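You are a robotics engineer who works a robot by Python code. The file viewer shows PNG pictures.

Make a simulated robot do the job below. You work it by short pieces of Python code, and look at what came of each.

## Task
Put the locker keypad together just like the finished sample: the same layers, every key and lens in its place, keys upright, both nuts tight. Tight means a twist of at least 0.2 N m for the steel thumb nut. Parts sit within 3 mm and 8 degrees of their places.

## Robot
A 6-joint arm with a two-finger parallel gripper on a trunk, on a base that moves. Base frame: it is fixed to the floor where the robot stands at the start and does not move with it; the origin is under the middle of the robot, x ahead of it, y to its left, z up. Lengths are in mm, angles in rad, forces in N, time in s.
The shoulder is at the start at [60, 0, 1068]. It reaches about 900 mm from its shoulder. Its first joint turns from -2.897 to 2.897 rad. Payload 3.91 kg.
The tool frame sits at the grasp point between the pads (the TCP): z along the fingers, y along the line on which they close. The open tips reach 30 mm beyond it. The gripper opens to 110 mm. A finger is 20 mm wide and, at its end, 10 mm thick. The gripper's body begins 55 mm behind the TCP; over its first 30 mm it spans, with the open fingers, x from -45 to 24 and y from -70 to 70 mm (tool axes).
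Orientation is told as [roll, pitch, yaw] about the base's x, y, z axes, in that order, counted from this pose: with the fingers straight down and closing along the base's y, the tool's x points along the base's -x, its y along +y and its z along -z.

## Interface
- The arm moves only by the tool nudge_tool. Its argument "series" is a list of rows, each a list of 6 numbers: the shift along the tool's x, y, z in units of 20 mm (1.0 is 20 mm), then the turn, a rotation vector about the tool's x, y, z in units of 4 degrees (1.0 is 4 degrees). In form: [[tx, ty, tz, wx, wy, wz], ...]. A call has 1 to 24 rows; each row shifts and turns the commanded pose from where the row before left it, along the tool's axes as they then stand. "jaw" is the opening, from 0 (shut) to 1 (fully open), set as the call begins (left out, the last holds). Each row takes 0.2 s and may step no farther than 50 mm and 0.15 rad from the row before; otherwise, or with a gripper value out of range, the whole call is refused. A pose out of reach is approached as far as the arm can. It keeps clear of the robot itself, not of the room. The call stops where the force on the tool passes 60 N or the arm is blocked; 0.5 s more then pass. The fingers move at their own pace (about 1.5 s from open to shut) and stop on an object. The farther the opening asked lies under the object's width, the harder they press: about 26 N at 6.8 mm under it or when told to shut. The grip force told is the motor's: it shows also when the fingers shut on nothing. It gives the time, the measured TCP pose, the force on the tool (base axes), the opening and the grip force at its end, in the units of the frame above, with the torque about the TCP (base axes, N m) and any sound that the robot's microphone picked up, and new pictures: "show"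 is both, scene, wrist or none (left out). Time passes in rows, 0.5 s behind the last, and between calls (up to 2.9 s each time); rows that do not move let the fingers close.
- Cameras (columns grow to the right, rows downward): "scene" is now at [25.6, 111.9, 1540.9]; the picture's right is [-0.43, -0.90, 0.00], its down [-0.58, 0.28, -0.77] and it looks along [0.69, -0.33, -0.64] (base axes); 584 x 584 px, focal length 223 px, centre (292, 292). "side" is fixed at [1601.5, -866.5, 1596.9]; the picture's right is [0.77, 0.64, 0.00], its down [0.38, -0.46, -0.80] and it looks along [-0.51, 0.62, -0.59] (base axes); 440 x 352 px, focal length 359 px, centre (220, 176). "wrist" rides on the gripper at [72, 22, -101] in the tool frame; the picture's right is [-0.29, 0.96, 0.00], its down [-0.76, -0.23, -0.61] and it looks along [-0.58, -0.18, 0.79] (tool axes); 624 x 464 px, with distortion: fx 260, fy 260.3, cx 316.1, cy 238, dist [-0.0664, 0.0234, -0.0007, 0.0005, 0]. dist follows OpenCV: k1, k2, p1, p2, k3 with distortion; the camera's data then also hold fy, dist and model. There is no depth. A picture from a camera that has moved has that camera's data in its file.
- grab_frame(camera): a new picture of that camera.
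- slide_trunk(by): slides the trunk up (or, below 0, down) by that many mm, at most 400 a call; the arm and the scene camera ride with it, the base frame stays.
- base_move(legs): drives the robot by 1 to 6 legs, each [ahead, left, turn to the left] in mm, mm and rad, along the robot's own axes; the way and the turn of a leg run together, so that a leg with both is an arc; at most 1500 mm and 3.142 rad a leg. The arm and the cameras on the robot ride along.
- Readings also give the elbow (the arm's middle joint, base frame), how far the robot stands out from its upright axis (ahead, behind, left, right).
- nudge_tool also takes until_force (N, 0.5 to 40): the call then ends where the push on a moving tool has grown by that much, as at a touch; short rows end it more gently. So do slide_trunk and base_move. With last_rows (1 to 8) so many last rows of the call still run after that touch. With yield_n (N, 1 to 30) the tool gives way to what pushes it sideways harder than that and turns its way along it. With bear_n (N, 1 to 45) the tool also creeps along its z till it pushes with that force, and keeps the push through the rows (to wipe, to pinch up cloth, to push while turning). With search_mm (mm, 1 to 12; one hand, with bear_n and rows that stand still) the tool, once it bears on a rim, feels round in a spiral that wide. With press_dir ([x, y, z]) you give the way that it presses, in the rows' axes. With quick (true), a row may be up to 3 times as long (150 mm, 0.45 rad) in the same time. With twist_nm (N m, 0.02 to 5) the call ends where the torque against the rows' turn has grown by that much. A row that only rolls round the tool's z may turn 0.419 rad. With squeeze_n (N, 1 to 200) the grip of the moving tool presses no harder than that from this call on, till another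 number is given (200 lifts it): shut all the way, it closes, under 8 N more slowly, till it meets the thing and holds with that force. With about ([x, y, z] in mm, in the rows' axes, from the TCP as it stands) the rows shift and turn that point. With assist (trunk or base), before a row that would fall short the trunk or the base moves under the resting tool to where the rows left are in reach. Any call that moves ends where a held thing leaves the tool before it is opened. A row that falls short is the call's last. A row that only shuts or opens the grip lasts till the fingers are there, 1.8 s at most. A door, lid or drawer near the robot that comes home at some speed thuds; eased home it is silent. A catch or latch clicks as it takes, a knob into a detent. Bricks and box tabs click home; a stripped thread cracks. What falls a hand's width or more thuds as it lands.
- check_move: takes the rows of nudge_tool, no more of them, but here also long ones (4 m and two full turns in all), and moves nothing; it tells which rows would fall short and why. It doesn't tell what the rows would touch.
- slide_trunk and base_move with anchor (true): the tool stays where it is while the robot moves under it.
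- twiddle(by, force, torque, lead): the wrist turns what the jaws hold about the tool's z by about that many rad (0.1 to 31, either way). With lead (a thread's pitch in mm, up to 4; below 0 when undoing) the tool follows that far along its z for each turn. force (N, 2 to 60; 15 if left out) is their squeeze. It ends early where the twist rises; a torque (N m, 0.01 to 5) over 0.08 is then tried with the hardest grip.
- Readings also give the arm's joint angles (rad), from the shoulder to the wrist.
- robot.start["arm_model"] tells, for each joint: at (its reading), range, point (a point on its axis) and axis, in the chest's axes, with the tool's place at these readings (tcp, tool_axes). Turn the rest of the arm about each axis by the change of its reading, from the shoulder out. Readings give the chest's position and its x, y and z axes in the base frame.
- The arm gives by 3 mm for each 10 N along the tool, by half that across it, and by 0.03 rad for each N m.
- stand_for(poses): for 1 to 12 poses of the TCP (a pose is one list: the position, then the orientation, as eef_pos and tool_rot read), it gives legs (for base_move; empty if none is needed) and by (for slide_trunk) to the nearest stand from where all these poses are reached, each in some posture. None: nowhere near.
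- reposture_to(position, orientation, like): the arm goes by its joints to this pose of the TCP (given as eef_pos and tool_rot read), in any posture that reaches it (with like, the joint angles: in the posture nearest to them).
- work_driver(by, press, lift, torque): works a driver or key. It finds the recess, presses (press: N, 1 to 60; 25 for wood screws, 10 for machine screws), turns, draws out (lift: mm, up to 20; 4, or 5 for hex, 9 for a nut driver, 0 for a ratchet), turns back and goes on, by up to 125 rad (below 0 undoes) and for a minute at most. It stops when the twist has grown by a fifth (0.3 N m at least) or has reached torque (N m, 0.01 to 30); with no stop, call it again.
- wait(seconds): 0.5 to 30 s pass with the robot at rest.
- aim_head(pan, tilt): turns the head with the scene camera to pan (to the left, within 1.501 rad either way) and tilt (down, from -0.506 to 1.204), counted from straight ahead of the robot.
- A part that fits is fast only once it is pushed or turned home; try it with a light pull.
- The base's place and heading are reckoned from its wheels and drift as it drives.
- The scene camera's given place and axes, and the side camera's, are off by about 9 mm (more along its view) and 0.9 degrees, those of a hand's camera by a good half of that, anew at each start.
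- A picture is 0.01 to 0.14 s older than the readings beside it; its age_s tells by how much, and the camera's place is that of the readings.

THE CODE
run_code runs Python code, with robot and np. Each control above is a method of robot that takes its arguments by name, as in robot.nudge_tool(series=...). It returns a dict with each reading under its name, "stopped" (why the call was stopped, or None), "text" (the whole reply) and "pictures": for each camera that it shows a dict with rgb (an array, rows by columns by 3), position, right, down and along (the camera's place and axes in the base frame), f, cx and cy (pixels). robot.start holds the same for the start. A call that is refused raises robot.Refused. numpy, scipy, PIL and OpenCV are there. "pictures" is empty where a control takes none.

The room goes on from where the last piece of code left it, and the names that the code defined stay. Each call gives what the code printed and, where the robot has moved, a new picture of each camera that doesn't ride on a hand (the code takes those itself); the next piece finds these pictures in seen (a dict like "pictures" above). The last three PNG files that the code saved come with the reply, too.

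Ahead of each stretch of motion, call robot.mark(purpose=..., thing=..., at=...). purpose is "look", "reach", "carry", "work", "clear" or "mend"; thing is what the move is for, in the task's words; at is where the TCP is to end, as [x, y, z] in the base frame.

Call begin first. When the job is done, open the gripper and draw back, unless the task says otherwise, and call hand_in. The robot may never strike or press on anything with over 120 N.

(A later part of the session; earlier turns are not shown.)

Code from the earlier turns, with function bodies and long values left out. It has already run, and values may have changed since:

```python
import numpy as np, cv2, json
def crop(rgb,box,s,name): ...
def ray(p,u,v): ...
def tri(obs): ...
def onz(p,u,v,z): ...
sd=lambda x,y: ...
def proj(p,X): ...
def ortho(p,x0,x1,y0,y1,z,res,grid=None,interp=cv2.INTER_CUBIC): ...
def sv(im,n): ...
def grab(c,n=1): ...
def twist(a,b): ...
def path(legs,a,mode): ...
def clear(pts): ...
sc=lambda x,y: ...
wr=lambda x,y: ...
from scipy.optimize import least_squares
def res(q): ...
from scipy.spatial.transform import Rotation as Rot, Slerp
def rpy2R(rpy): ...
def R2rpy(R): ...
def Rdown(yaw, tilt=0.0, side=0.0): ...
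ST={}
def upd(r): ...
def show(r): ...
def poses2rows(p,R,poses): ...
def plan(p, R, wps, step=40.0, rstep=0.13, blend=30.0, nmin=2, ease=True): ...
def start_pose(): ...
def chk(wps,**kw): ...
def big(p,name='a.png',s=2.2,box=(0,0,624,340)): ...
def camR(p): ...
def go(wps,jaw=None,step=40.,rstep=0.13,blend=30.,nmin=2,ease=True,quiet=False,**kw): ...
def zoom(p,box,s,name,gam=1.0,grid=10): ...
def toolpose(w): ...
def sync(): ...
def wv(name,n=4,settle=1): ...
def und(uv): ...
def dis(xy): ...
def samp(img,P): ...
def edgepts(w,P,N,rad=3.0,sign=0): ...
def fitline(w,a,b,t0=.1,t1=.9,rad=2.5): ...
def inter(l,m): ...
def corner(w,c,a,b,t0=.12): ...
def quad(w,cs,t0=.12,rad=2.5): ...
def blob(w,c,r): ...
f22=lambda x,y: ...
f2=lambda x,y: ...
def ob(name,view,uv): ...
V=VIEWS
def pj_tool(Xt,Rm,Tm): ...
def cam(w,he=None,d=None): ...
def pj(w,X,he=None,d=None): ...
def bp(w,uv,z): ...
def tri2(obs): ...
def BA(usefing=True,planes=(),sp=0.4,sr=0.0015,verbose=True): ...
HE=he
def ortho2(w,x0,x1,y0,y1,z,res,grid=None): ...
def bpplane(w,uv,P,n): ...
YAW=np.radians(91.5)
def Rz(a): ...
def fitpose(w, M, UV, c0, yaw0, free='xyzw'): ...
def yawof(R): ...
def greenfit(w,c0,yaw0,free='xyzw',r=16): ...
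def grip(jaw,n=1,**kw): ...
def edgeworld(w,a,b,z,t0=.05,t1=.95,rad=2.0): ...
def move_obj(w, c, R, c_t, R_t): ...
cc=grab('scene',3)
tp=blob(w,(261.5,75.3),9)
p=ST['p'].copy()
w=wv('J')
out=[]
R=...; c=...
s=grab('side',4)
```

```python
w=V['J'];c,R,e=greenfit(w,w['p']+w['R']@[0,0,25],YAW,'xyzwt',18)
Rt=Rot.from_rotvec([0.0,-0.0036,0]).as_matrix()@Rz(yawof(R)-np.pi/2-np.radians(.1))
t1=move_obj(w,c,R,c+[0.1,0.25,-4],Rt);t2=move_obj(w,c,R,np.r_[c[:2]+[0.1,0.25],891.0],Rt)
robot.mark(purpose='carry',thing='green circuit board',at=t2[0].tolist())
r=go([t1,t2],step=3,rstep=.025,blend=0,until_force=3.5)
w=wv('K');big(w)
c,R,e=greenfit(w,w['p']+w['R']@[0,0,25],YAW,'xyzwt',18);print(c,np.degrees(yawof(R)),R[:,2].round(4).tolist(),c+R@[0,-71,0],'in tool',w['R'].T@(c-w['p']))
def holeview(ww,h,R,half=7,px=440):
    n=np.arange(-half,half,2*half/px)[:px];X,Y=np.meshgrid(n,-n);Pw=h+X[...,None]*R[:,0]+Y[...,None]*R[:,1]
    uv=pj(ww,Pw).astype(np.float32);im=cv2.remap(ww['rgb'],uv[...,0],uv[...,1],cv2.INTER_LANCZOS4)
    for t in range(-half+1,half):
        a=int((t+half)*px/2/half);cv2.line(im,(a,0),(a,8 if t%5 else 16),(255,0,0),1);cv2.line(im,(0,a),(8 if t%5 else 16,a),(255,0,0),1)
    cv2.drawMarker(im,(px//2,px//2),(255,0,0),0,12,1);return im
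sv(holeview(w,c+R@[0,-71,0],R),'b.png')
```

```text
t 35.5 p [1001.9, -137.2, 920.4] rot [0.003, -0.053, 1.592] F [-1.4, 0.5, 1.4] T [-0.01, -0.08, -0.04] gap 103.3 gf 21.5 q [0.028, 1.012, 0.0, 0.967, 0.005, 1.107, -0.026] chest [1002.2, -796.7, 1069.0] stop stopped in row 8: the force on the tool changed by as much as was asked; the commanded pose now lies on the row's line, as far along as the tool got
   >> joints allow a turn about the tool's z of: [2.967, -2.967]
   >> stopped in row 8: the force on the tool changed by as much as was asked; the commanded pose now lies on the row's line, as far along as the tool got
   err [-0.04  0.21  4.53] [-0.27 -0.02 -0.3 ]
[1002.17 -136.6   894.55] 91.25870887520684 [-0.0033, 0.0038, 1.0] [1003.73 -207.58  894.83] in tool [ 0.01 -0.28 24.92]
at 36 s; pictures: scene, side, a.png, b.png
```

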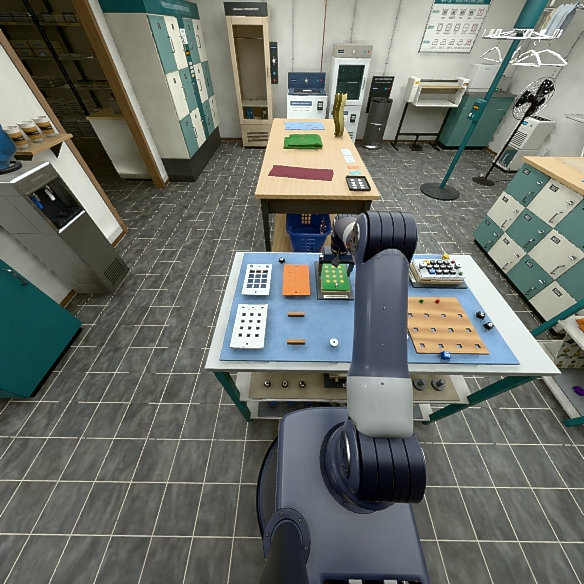

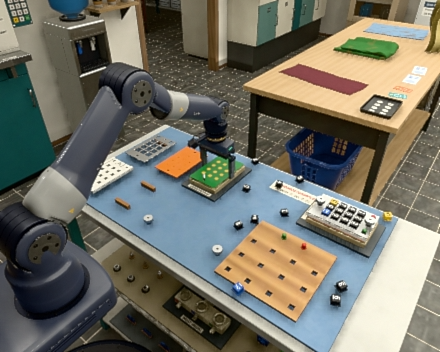

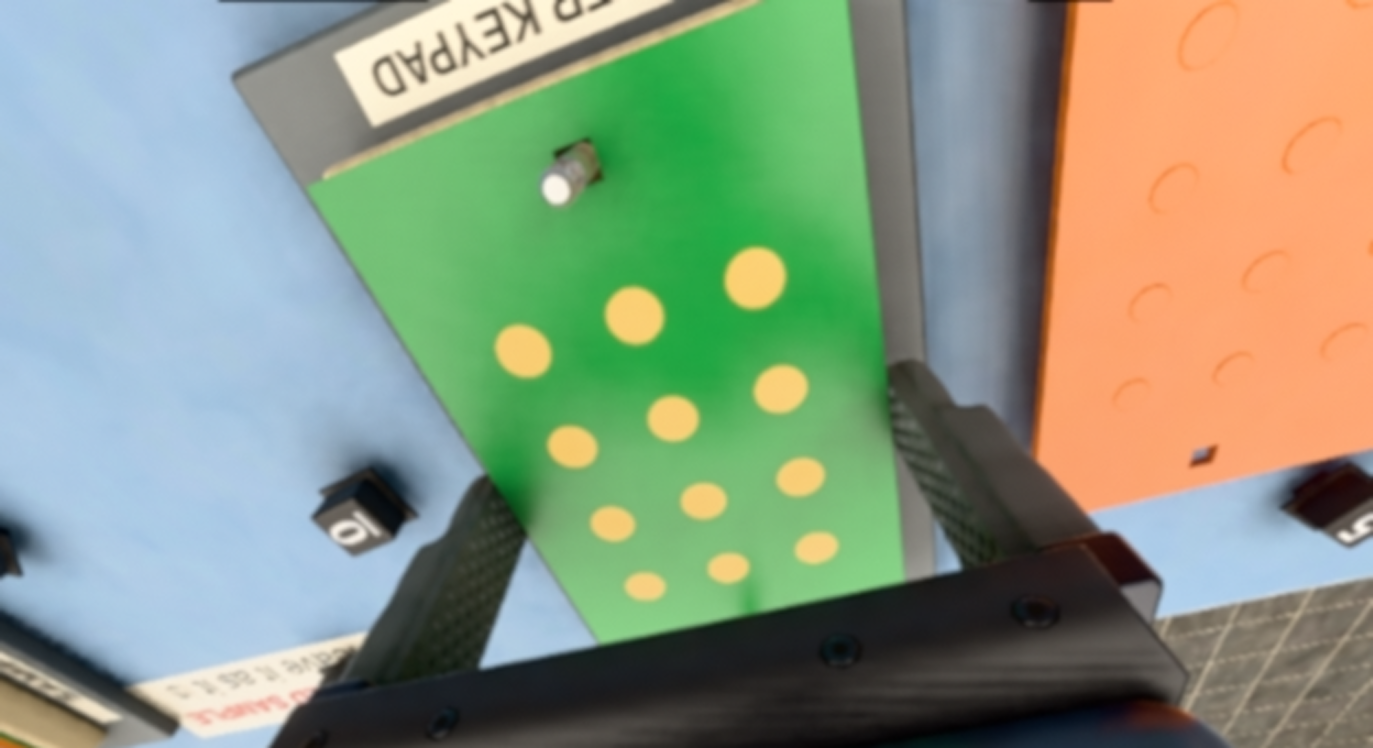

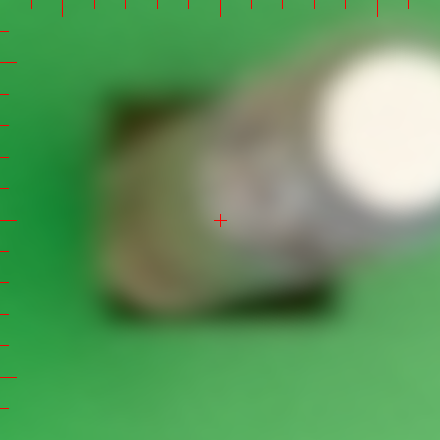

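```python
robot.mark(purpose='clear',thing='green circuit board',at=[1002,-137,945])
grip(1.0)
w=wv('L');big(w,'a.png')
c,R,e=greenfit(w,c-[0,0,3],YAW,'xyzwt',18);print(c,np.degrees(yawof(R)),R[:,2].round(4).tolist(),e)
GREEN_L=(c,R)
if abs(R[1,2])<.015 and c[2]<893:
    robot.mark(purpose='reach',thing='orange rubber mat',at=[853.9,-153.6,902])
    go([(ST['p']+[0,0,35],ST['R']),([853.9,-153.6,945],Rdown(YAW)),([853.9,-153.6,918],Rdown(YAW))],blend=25)
    w=wv('M');big(w,'b.png')
```

```text
t 36.1 p [1001.9, -137.3, 920.5] rot [0.003, -0.053, 1.59] F [0.0, -0.1, -0.3] T [-0.02, 0.01, -0.01] gap 110.3 gf 0.2 q [0.026, 1.014, 0.0, 0.965, 0.005, 1.11, -0.026] chest [1002.2, -796.6, 1069.1] stop None
   >> mean force: [-0.3, 0.08, 0.13]
   >> joints allow a turn about the tool's z of: [2.967, -2.967]
[1002.39 -136.54  888.45] 91.44143667316368 [-0.0033, -0.0006, 1.0] 0.07154945101386716
t 38.5 p [855.2, -152.0, 916.0] rot [-0.004, -0.009, 1.6] F [0.0, 0.5, 0.5] T [0.05, -0.03, 0.03] gap 110.3 gf 0.0 q [-0.222, 1.051, 0.0, 0.901, -0.005, 1.183, 0.222] chest [1001.9, -796.7, 1069.1] stop None
   >> joints allow a turn about the tool's z of: [2.793, -3.142]
   err [ 1.3  1.6 -2. ] [ 0.52 -0.21  0.17]
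at 39 s; pictures: scene, side, a.png, b.png
```

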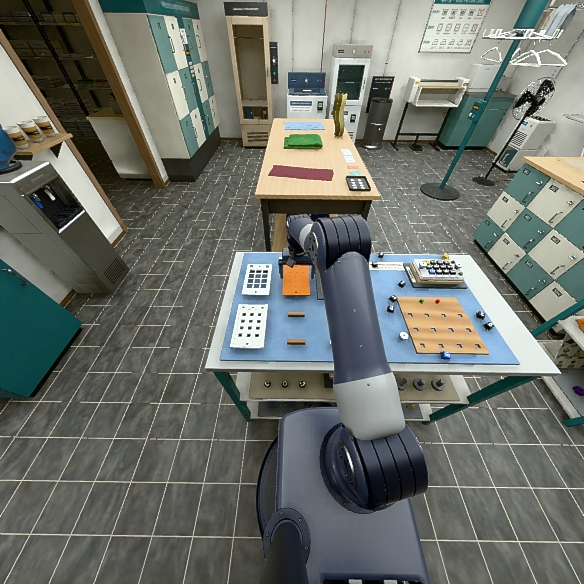

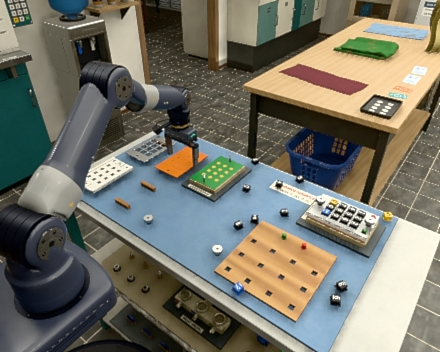

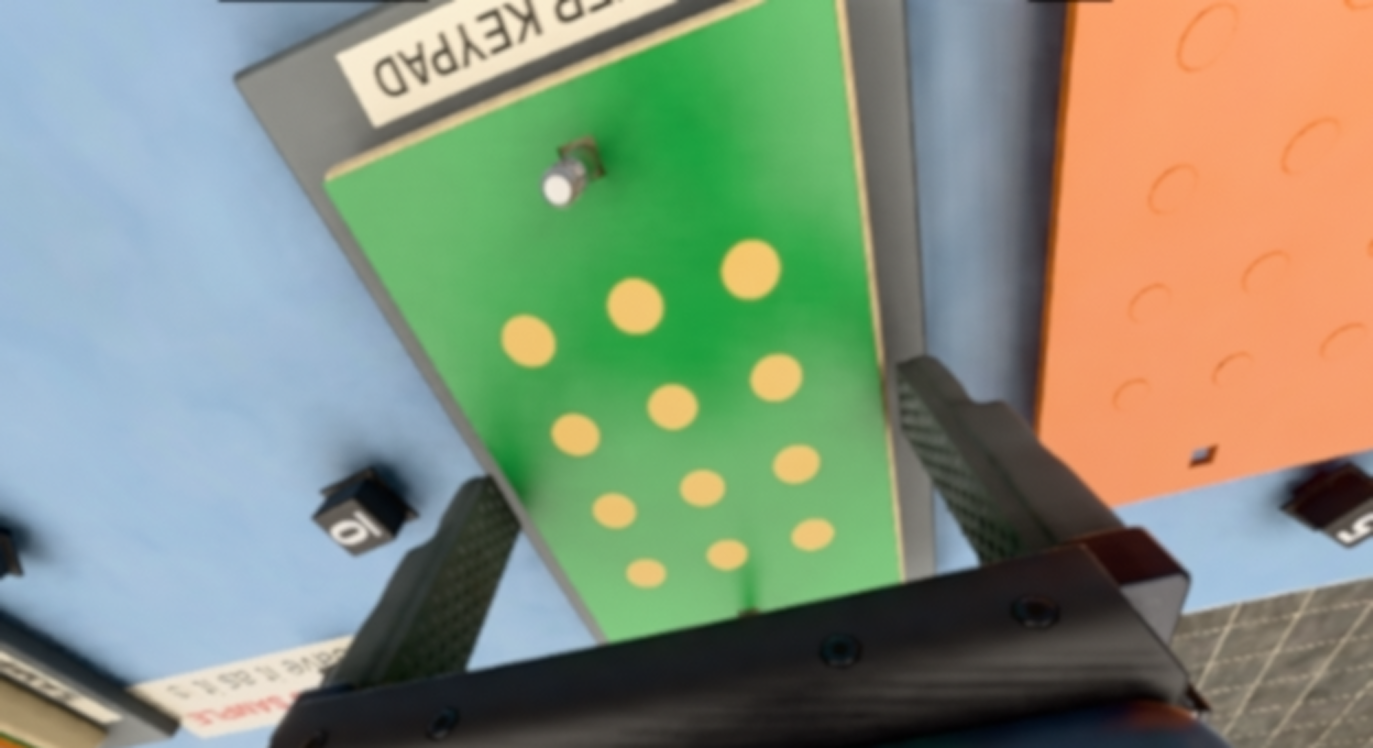

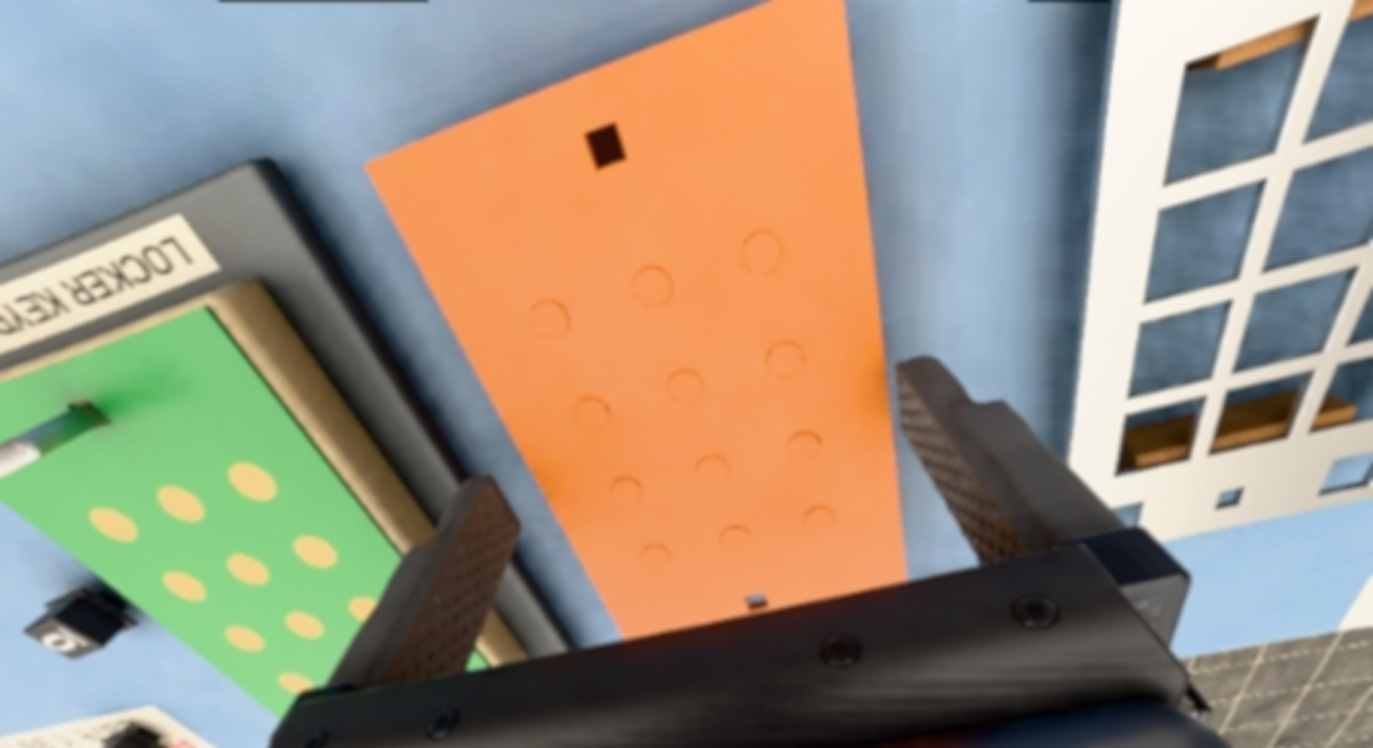

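```python
from scipy.spatial import ConvexHull
def handmask(gap,margin=3):
    m=np.zeros((464,624),np.uint8)
    cv2.fillPoly(m,[np.array([(0,464),(0,440),(100,380),(135,314),(170,309),(492,245),(517,238),(542,262),(545,315),(624,385),(624,464)],np.int32)],1)
    for s in(-1,1):
        for z0,z1,t in((8,30,11),(-55,12,19),(-55,-15,23)):
            B=np.array([[x,s*(gap/2+y),z] for x in(-10.3,10.5) for y in(0,t) for z in(z0,z1)],float)
            u=pj_tool(B,HE['R'],HE['T']);cv2.fillConvexPoly(m,np.round(u[ConvexHull(u).vertices]).astype(np.int32),1)
    m[:2]=1;m[:,:2]=1;m[:,-2:]=1
    return cv2.dilate(m,np.ones((2*margin+1,2*margin+1),np.uint8))
def rect(cx,cy,wx,wy,z=0,sides='LRNF',trim=1.5,sign=0):
    x0,x1,y0,y1=cx-wx/2,cx+wx/2,cy-wy/2,cy+wy/2
    S={'N':((x0+trim,y0,z),(x1-trim,y0,z)),'R':((x1,y0+trim,z),(x1,y1-trim,z)),'F':((x1-trim,y1,z),(x0+trim,y1,z)),'L':((x0,y1-trim,z),(x0,y0+trim,z))}
    return [(np.array(S[k][0],float),np.array(S[k][1],float),sign) for k in sides]   # counter-clockwise; sign>0: brighter outside
def edgefit(w,segs,c,R,free='xyzw',rads=(6,3,2),ds=2.0,minst=8,mask=None,draw=None,s=3,maxn=30):
    c=np.array(c,float);R=np.array(R);mask=handmask(w['gap']) if mask is None else mask
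    M=[];T=[];SG=[]
    for a,b,sg in segs:
        n=int(np.clip(np.linalg.norm(b-a)/ds,2,maxn));t=np.linspace(0,1,n)[:,None];M.append(a+(b-a)*t);T.append(np.tile((b-a)/np.linalg.norm(b-a),(n,1)));SG+=[sg]*n
    M=np.vstack(M);T=np.vstack(T);SG=np.array(SG);O=np.c_[T[:,1],-T[:,0],0*T[:,0]]
    act=np.array([True,True,'z' in free,'w' in free,'t' in free,'t' in free])
    for rad in rads:
        P=pj(w,M@R.T+c);Tn=pj(w,(M+.1*T)@R.T+c)-P;Tn/=np.linalg.norm(Tn,axis=1)[:,None];N=np.c_[-Tn[:,1],Tn[:,0]]
        N*=np.sign(((pj(w,(M+.1*O)@R.T+c)-P)*N).sum(1)+1e-12)[:,None]
        ok=(P[:,0]>3)&(P[:,0]<620)&(P[:,1]>3)&(P[:,1]<460);ii=np.where(ok)[0];ii=ii[mask[np.round(P[ii,1]).astype(int),np.round(P[ii,0]).astype(int)]==0]
        Q=np.zeros((len(ii),2));st=np.zeros(len(ii))
        for sg in set(SG[ii]):
            k=SG[ii]==sg;Q[k],st[k],_=edgepts(w,P[ii][k],N[ii][k],rad,sg)
        k=st>minst;ii=ii[k];Q=Q[k]
        def un(y):
            x=np.zeros(6);x[act]=y;return c+x[:3],Rot.from_rotvec([x[4]/100,x[5]/100,x[3]/100]).as_matrix()@R
        def res(y):
            cc,RR=un(y);return ((pj(w,M[ii]@RR.T+cc)-Q)*N[ii]).sum(1)
        so=least_squares(res,np.zeros(act.sum()),loss='cauchy',f_scale=.4 if rad<4 else 1.5);c,R=un(so.x)
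    if draw:
        P=pj(w,M@R.T+c);lo=np.maximum(P[ii].min(0)-15,0).astype(int);hi=np.minimum(P[ii].max(0)+15,[624,464]).astype(int);s=min(12,1300/(hi-lo)[0],900/(hi-lo)[1])
        im=cv2.resize(w['rgb'][lo[1]:hi[1],lo[0]:hi[0]],None,fx=s,fy=s,interpolation=cv2.INTER_CUBIC)
        for u,e in zip(P[ii],so.fun): cv2.circle(im,tuple(np.round((u-lo+.5)*s-.5).astype(int).tolist()),1,(0,0,255) if abs(e)<.6 else (255,0,255),-1)
        sv(im,draw)
    return c,R,(round(float(np.median(np.abs(so.fun))),2),len(ii),round(float(np.mean(np.abs(so.fun)<.6)),2))
def rep(n,w,c,R,e): print(n,c,'yaw %.2f'%np.degrees(yawof(R)),'n',R[:2,2].round(4).tolist(),e,'in tool',w['R'].T@(c-w['p']))
PLATE=rect(0,0,104,168)+rect(0,-71,7.2,7.2,sign=0)
for fr in('xyzw','xyzwt'):
    c,R,e=edgefit(w,PLATE,[853.9,-153.6,877.5],Rz(YAW-np.pi/2),fr,draw='a.png');rep(fr,w,c,R,e)
print(bp(w,blob(w,f22(756,600),7),c[2]),c+R@[0,71,0])
g=V['L'];rep('green edges',g,*edgefit(g,PLATE[:4],*GREEN_L,'xyzwt',rads=(2,1.5)))
g=V['E'];rep('green edges E',g,*edgefit(g,PLATE,[857.9,-374.5,875.8],Rz(YAW-np.pi/2),'xyzwt'))
```

```text
xyzw [ 852.18 -152.16  876.79] yaw 91.53 n [0.0, 0.0] (0.08, 86, 0.95) in tool [ 0.66  2.77 39.8 ]
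xyzwt [ 852.3  -152.16  877.01] yaw 91.52 n [0.0078, -0.002] (0.07, 86, 0.95) in tool [ 0.65  2.65 39.58]
[850.65 -75.41 877.01] [850.41 -81.19 877.17]
green edges [ 997.51 -136.26  886.85] yaw 92.08 n [-0.2285, -0.0279] (0.08, 75, 0.83) in tool [-0.08  4.34 32.84]
green edges E [ 857.99 -374.16  875.12] yaw 91.48 n [0.0008, -0.0037] (0.09, 86, 0.95) in tool [ 1.12  1.01 38.54]
at 39 s; pictures: a.png
```

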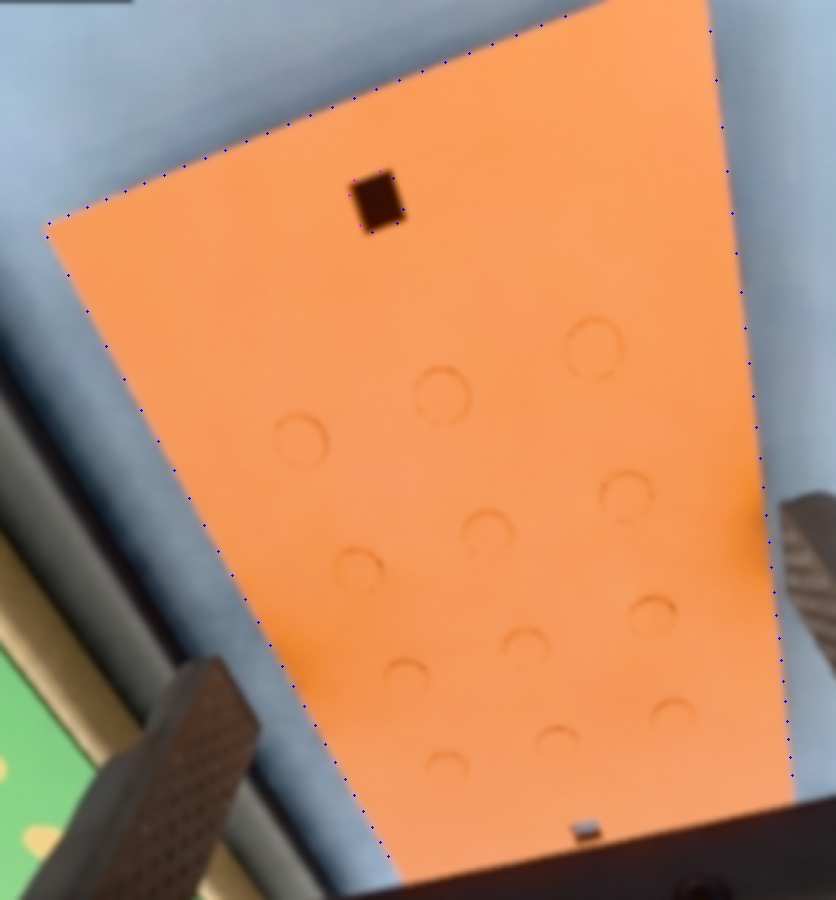

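```python
c,R,e=edgefit(w,PLATE,[852.2,-152.2,876.8],Rz(YAW-np.pi/2),'xyzw')
RG=lambda yaw:Rot.from_rotvec([0.0,0.002,0]).as_matrix()@Rdown(yaw)
go([(c+[0,0,36],RG(yawof(R))),(c+[0,0,25.3],RG(yawof(R)))],step=8,blend=0,until_force=6)
if not ST['r']['stopped']:
    grip(0.84);w=wv('N')
    c,R,e=edgefit(w,PLATE,w['p']+w['R']@[0,0,25.3],R,'xyzwt');rep('held',w,c,R,e)
    sv(ortho2(w,c[0]-60,c[0]+60,c[1]-90,c[1]+70,c[2],.2,20),'b.png')
    ct=w['R'].T@(c-w['p']);Rh=w['R'].T@R
    if abs(ST['r']['finger_gap']-103.3)<1.5:
        robot.mark(purpose='carry',thing='orange rubber mat',at=[1002.4,-136,917])
        go([(ST['p']+[0,0,56],RG(YAW)),([1002.5,-136,958],RG(YAW)),([1002.5,-136,951],RG(YAW))],blend=30)
        w=wv('O');big(w)
        c,R,e=edgefit(w,PLATE,w['p']+w['R']@ct,w['R']@Rh,'xyzwt');rep('held',w,c,R,e);sv(holeview(w,c+R@[0,-71,0],R),'c.png')
```

```text
t 39.8 p [851.7, -152.2, 903.5] rot [0.003, 0.003, 1.599] F [0.7, -0.8, -0.3] T [-0.02, -0.02, 0.02] gap 110.3 gf 0.1 q [-0.223, 1.075, 0.0, 0.897, 0.005, 1.169, 0.218] chest [1001.8, -796.6, 1069.1] stop None
   >> joints allow a turn about the tool's z of: [2.793, -3.142]
   err [-0.48 -0.04  1.41] [-0.18  0.05  0.08]
t 40.4 p [851.9, -152.2, 903.6] rot [0.003, 0.003, 1.599] F [-0.7, -0.1, 0.7] T [-0.06, -0.07, 0.0] gap 103.1 gf 26.2 q [-0.223, 1.075, 0.0, 0.897, 0.003, 1.171, 0.218] chest [1001.8, -796.6, 1069.1] stop None
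   >> mean force: [-0.17, 0.11, -0.15]
   >> joints allow a turn about the tool's z of: [2.793, -3.142]
held [ 852.86 -152.8   876.64] yaw 91.59 n [0.0024, -0.0028] (0.05, 69, 0.94) in tool [-0.29 -0.35 26.55]
t 42.8 p [1001.3, -135.7, 952.0] rot [0.004, -0.004, 1.599] F [-0.6, -0.9, -0.9] T [-0.02, 0.01, -0.05] gap 103.1 gf 25.9 q [0.026, 1.0, 0.0, 0.885, 0.005, 1.251, -0.031] chest [1002.2, -796.6, 1069.1] stop None
   >> joints allow a turn about the tool's z of: [2.967, -2.967]
   err [-1.2  0.3  1. ] [0.22 0.12 0.12]
held [1002.36 -136.96  924.88] yaw 91.50 n [0.002, -0.008] (0.11, 70, 0.81) in tool [ 0.47 -0.22 26.93]
at 43 s; pictures: scene, side, b.png, a.png, c.png
```

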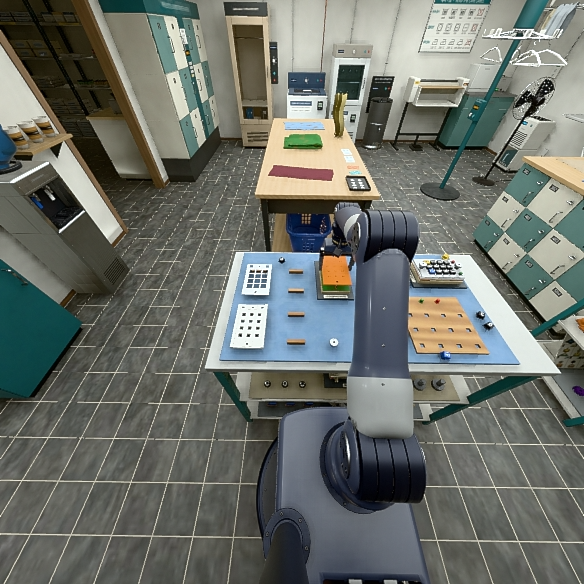

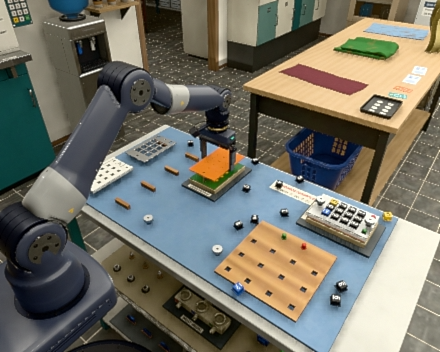

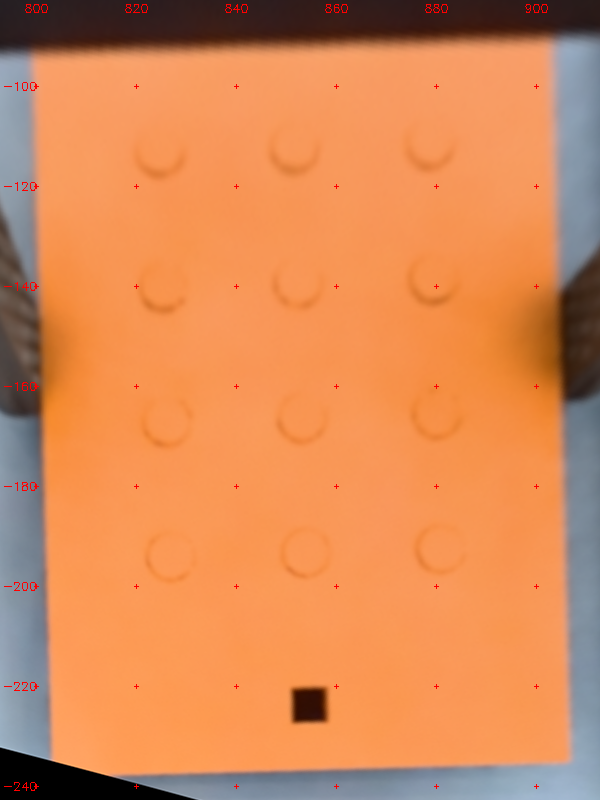

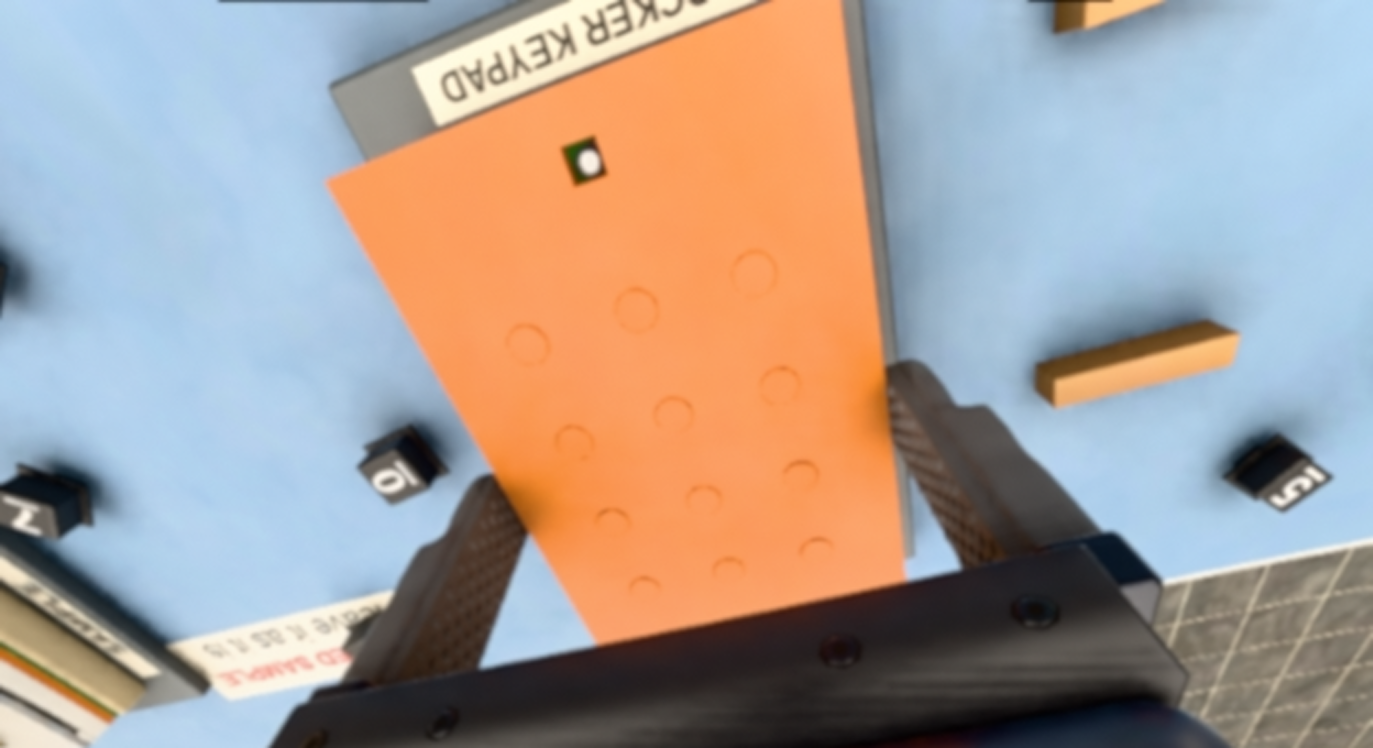

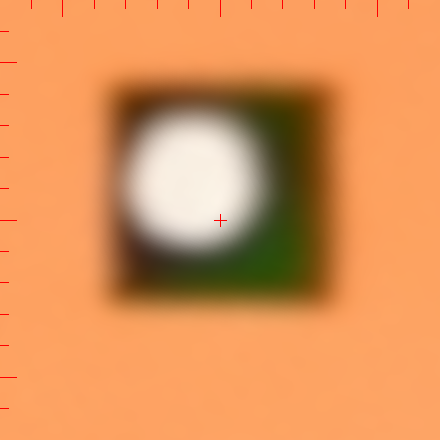

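```python
ZT=919.5
def pedyaw(w):
    out=[]
    for a,b in (([934.6,-225,863],[932.0,-130,863]),):
        try: out.append(edgeworld(w,pj(w,a),pj(w,b),863,rad=1.5)[2])
        except Exception as ex: out.append(None)
    return out
def studfix(w,ct,Rh,zstop,yb=np.radians(91.45),tipuv=None):
    c=w['p']+w['R']@ct;R=w['R']@Rh;h=c+R@[0,-71,0]
    u=blob(w,pj(w,np.r_[h[:2],ZT]) if tipuv is None else tipuv,8);tip=bp(w,u,ZT)
    print('hole',h,'tip',tip,'off',(tip-h)[:2],'plate yaw %.2f'%np.degrees(yawof(R)),'n',R[:2,2].round(4).tolist())
    return c,R,tip
c,R,tip=studfix(w,ct,Rh,0,tipuv=f22(589,161))
print(edgeworld(w,f22(859,10),f22(892,350),863,rad=1.5),edgeworld(w,f22(335,84),f22(500,5),863,rad=1.5))
print(edgeworld(V['L'],f22(904,10),f22(924,340),863,rad=1.5),edgeworld(V['L'],f22(238,74),f22(365,5),863,rad=1.5))
def target(w,c,R,tip,yb,z,n=(0,0)):
    Rt=Rot.from_rotvec([-n[1],n[0],0]).as_matrix()@Rz(yb-np.pi/2);cc=tip+71*np.array([np.cos(yb),np.sin(yb),0]);return move_obj(w,c,R,np.r_[cc[:2],z],Rt)
yb=np.radians(91.45)
r=go([target(w,c,R,tip,yb,923.5),target(w,c,R,tip,yb,912.5)],step=4,blend=0,until_force=3)
w=wv('P');c,R,tip=studfix(w,ct,Rh,0);sv(holeview(w,c+R@[0,-71,0],R),'c.png');big(w)
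print(edgeworld(w,pj(w,[933.6,-210,863]),pj(w,[931.5,-130,863]),863,rad=2))
```

```text
hole [1004.31 -207.17  924.6 ] tip [1003.7  -206.55  919.5 ] off [-0.61  0.62] plate yaw 91.49 n [0.0049, -0.0093]
(array([ 934.99, -218.27,  863.  ]), array([ 931.68, -124.13,  863.  ]), 92.01) (array([1074.3 , -241.91,  863.  ]), array([1023.38, -243.08,  863.  ]), -178.68)
(array([ 932.93, -212.71,  863.  ]), array([ 931.07, -137.73,  863.  ]), 91.42) (array([1074.62, -242.11,  863.  ]), array([1041.09, -242.97,  863.  ]), -178.53)
t 44.3 p [1002.0, -135.4, 937.3] rot [0.004, 0.007, 1.599] F [0.4, -0.5, -0.2] T [0.0, 0.0, 0.03] gap 103.1 gf 25.9 q [0.026, 1.026, 0.0, 0.878, 0.003, 1.243, -0.031] chest [1002.2, -796.5, 1069.0] stop None
   >> joints allow a turn about the tool's z of: [2.967, -2.967]
   err [ 0.45  0.3  -1.75] [-0.04  0.24  0.16]
hole [1004.94 -206.32  911.94] tip [1004.88 -206.37  919.5 ] off [-0.06 -0.05] plate yaw 91.54 n [0.0024, 0.0022]
(array([ 934.49, -210.19,  863.  ]), array([ 932.38, -130.16,  863.  ]), 91.51)
at 44 s; pictures: scene, side, c.png, a.png
```

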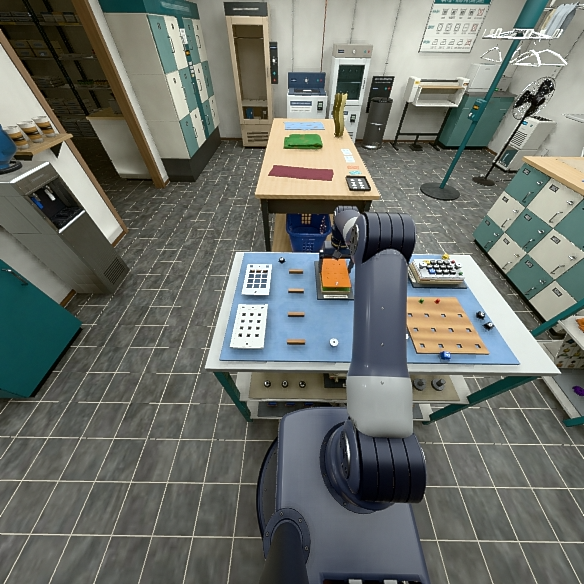

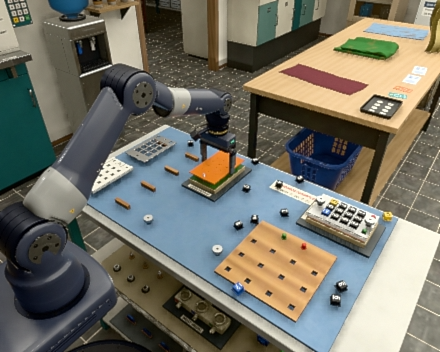

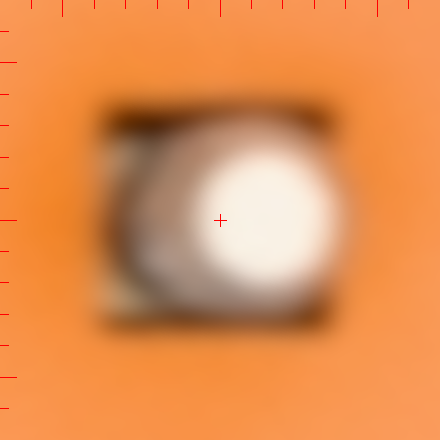

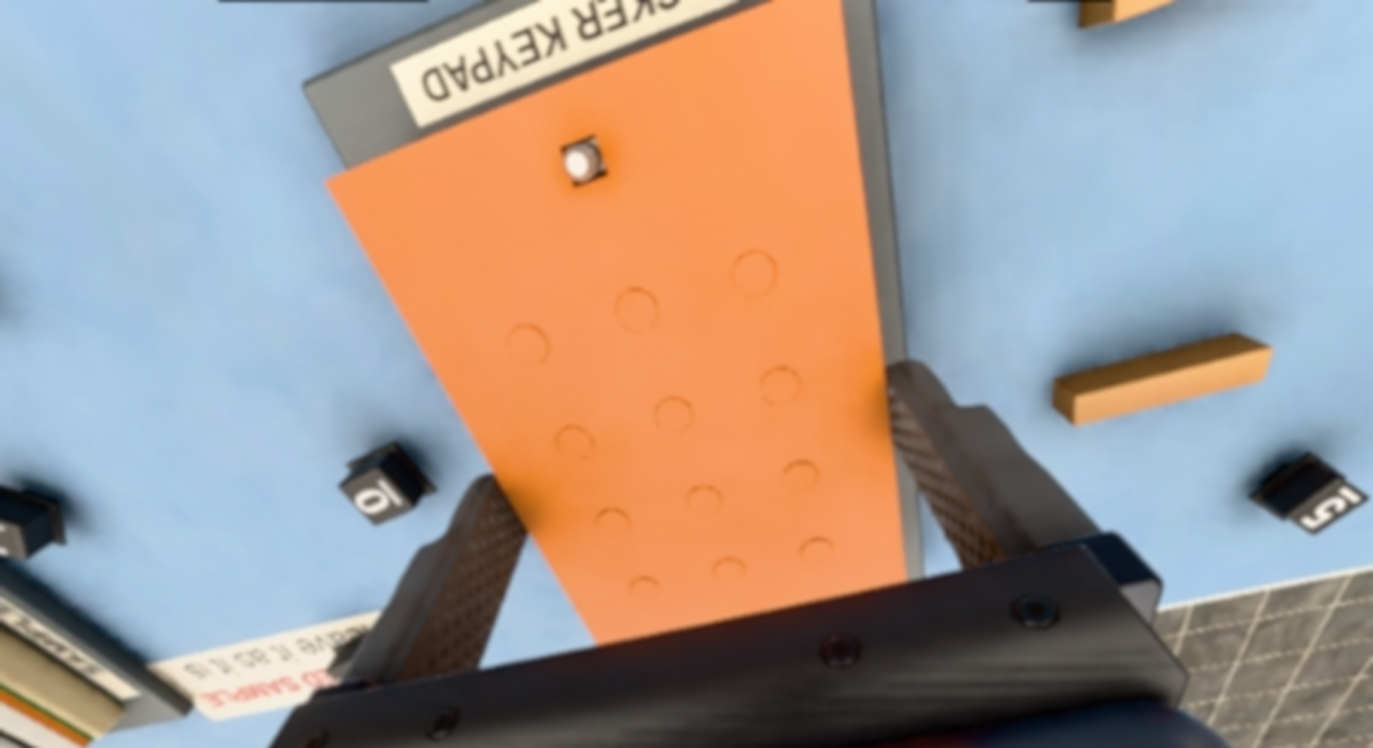

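```python
r=go([target(w,c,R,tip,np.radians(91.52),891.3)],step=4,blend=0,until_force=4)
w=wv('Q');c=w['p']+w['R']@ct;print(c)
if c[2]<894.5:
    robot.mark(purpose='clear',thing='orange rubber mat',at=[1002,-136,950])
    grip(1.0);w=wv('R');big(w)
    rep('orange',w,*edgefit(w,rect(0,0,104,168,sides='LRN'),np.r_[c[:2],891.5],R,'xyzw',rads=(1.5,1.2)))
for nm,a,b in[('h',(1059,191),(1219,100)),]: pass
D_,E_,F_=V['D'],V['E'],V['F']
sv(np.hstack([ortho2(D_,640,770,-475,-280,883,.25,20),ortho2(F_,640,770,-475,-280,883,.25,20)]),'b.png')
```

```text
t 45.4 p [1000.4, -134.2, 937.0] rot [0.002, 0.005, 1.598] F [0.9, -1.6, 0.4] T [0.05, -0.01, -0.08] gap 103.1 gf 25.5 q [0.024, 1.026, 0.0, 0.881, 0.003, 1.239, -0.026] chest [1002.3, -796.7, 1069.0] stop stopped in row 3: the force on the tool changed by as much as was asked; the commanded pose now lies on the row's line, as far along as the tool got
   >> joints allow a turn about the tool's z of: [2.967, -2.967]
   >> stopped in row 3: the force on the tool changed by as much as was asked; the commanded pose now lies on the row's line, as far along as the tool got
   err [-2.25  1.33 19.15] [0.08 0.13 0.03]
[1001.41 -135.24  909.55]
at 45 s; pictures: scene, side, b.png
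```

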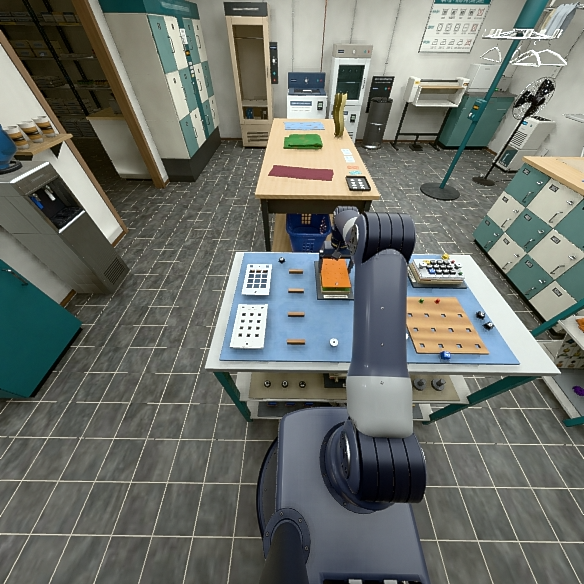

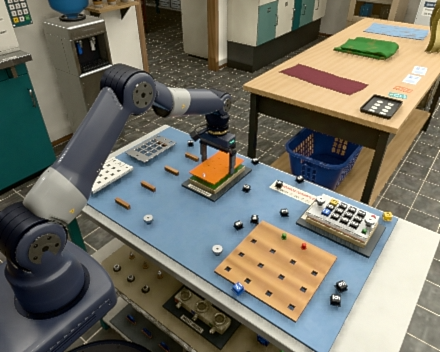

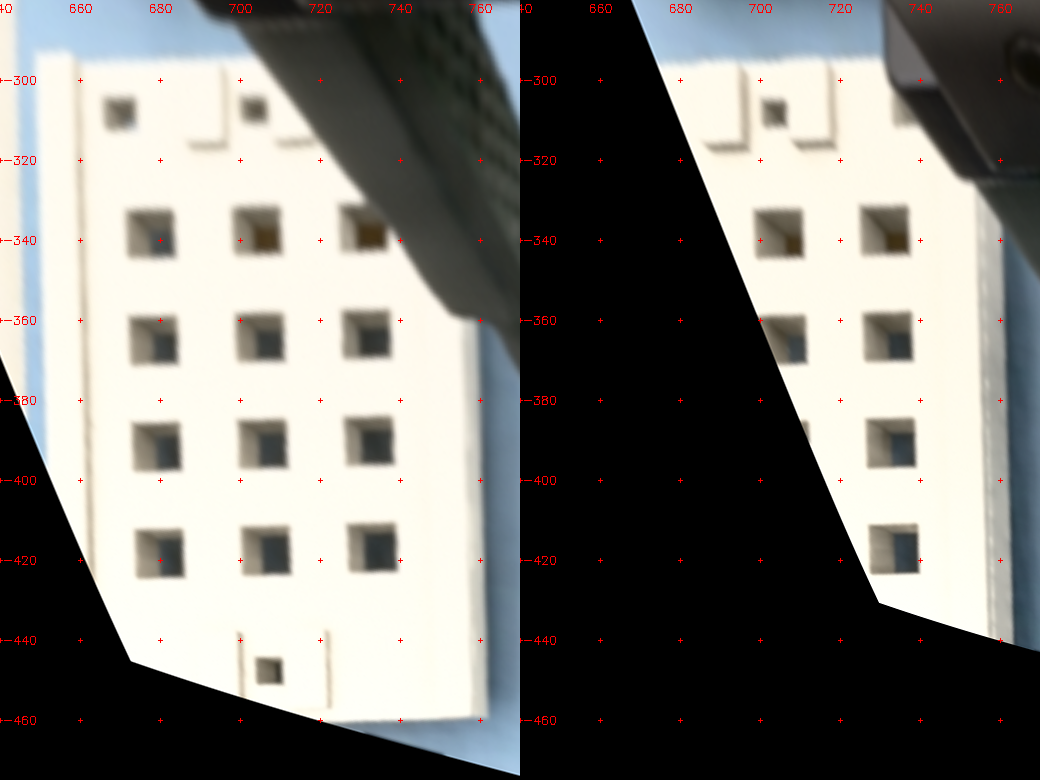

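```python
big(w)
c,R,e=edgefit(w,rect(0,0,104,168,sides='LRN')+rect(0,-71,6.9,6.9),w['p']+w['R']@ct,w['R']@Rh,'xyzwt',rads=(3,1.5,1.2));rep('held',w,c,R,e)
g=V['P'];c_,R_,e=edgefit(g,rect(0,0,104,168,sides='LRN')+rect(0,-71,6.9,6.9),g['p']+g['R']@ct,g['R']@Rh,'xyzwt',rads=(3,1.5,1.2));rep('before',g,c_,R_,e)
studfix(w,w['R'].T@(c-w['p']),w['R'].T@R,0)
sv(np.hstack([holeview(g,c_+R_@[0,-71,0],R_),holeview(w,c+R@[0,-71,0],R)]),'c.png')
print(edgeworld(w,pj(w,[933.6,-210,863]),pj(w,[931.5,-130,863]),863,rad=2))
print(robot.wait(seconds=1.0)['text'])
zoom(V['M'],(0,165,70,225),14,'b.png')
```

```text
held [1001.36 -135.26  909.27] yaw 91.50 n [0.0024, -0.0002] (0.06, 69, 0.97) in tool [-0.27 -0.3  26.82]
before [1002.85 -135.39  911.34] yaw 91.56 n [-0.0046, 0.0026] (0.06, 70, 0.94) in tool [-0.26 -0.17 27.  ]
hole [1003.23 -206.23  909.26] tip [1003.42 -206.26  919.5 ] off [ 0.19 -0.03] plate yaw 91.50 n [0.0024, -0.0002]
(array([ 933.77, -210.04,  863.  ]), array([ 931.57, -130.01,  863.  ]), 91.58)
time: 46.4
eef_pos: [1000.3, -134.2, 937.0]
tool_rot: [0.002, 0.005, 1.598]
wrist_force: [1.1, -0.3, 0.3]
mean force: [0.99, -0.55, 0.33]
ft_torque: [0.06, -0.02, -0.07]
finger_gap: 103.1
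finger_force: 26.2
joint angles: [0.024, 1.026, 0.0, 0.881, 0.003, 1.239, -0.026]
elbow: [1002.7, -440.4, 1282.4]
trunk travel left (down, up): [-508.0, 82.0]
robot x, y, heading: [1003.5, -798.5, 1.592]
stands out: [709.0, 296.0, 296.0, 296.0]
chest position: [1002.3, -796.7, 1069.1]
chest axes: [[-0.0242, 0.9997, -0.0012], [-0.9997, -0.0242, -0.0003], [-0.0004, 0.0012, 1.0]]
head pan, tilt: [0.002, 0.848]
at 46 s; pictures: scene, side, a.png, c.png, b.png
```

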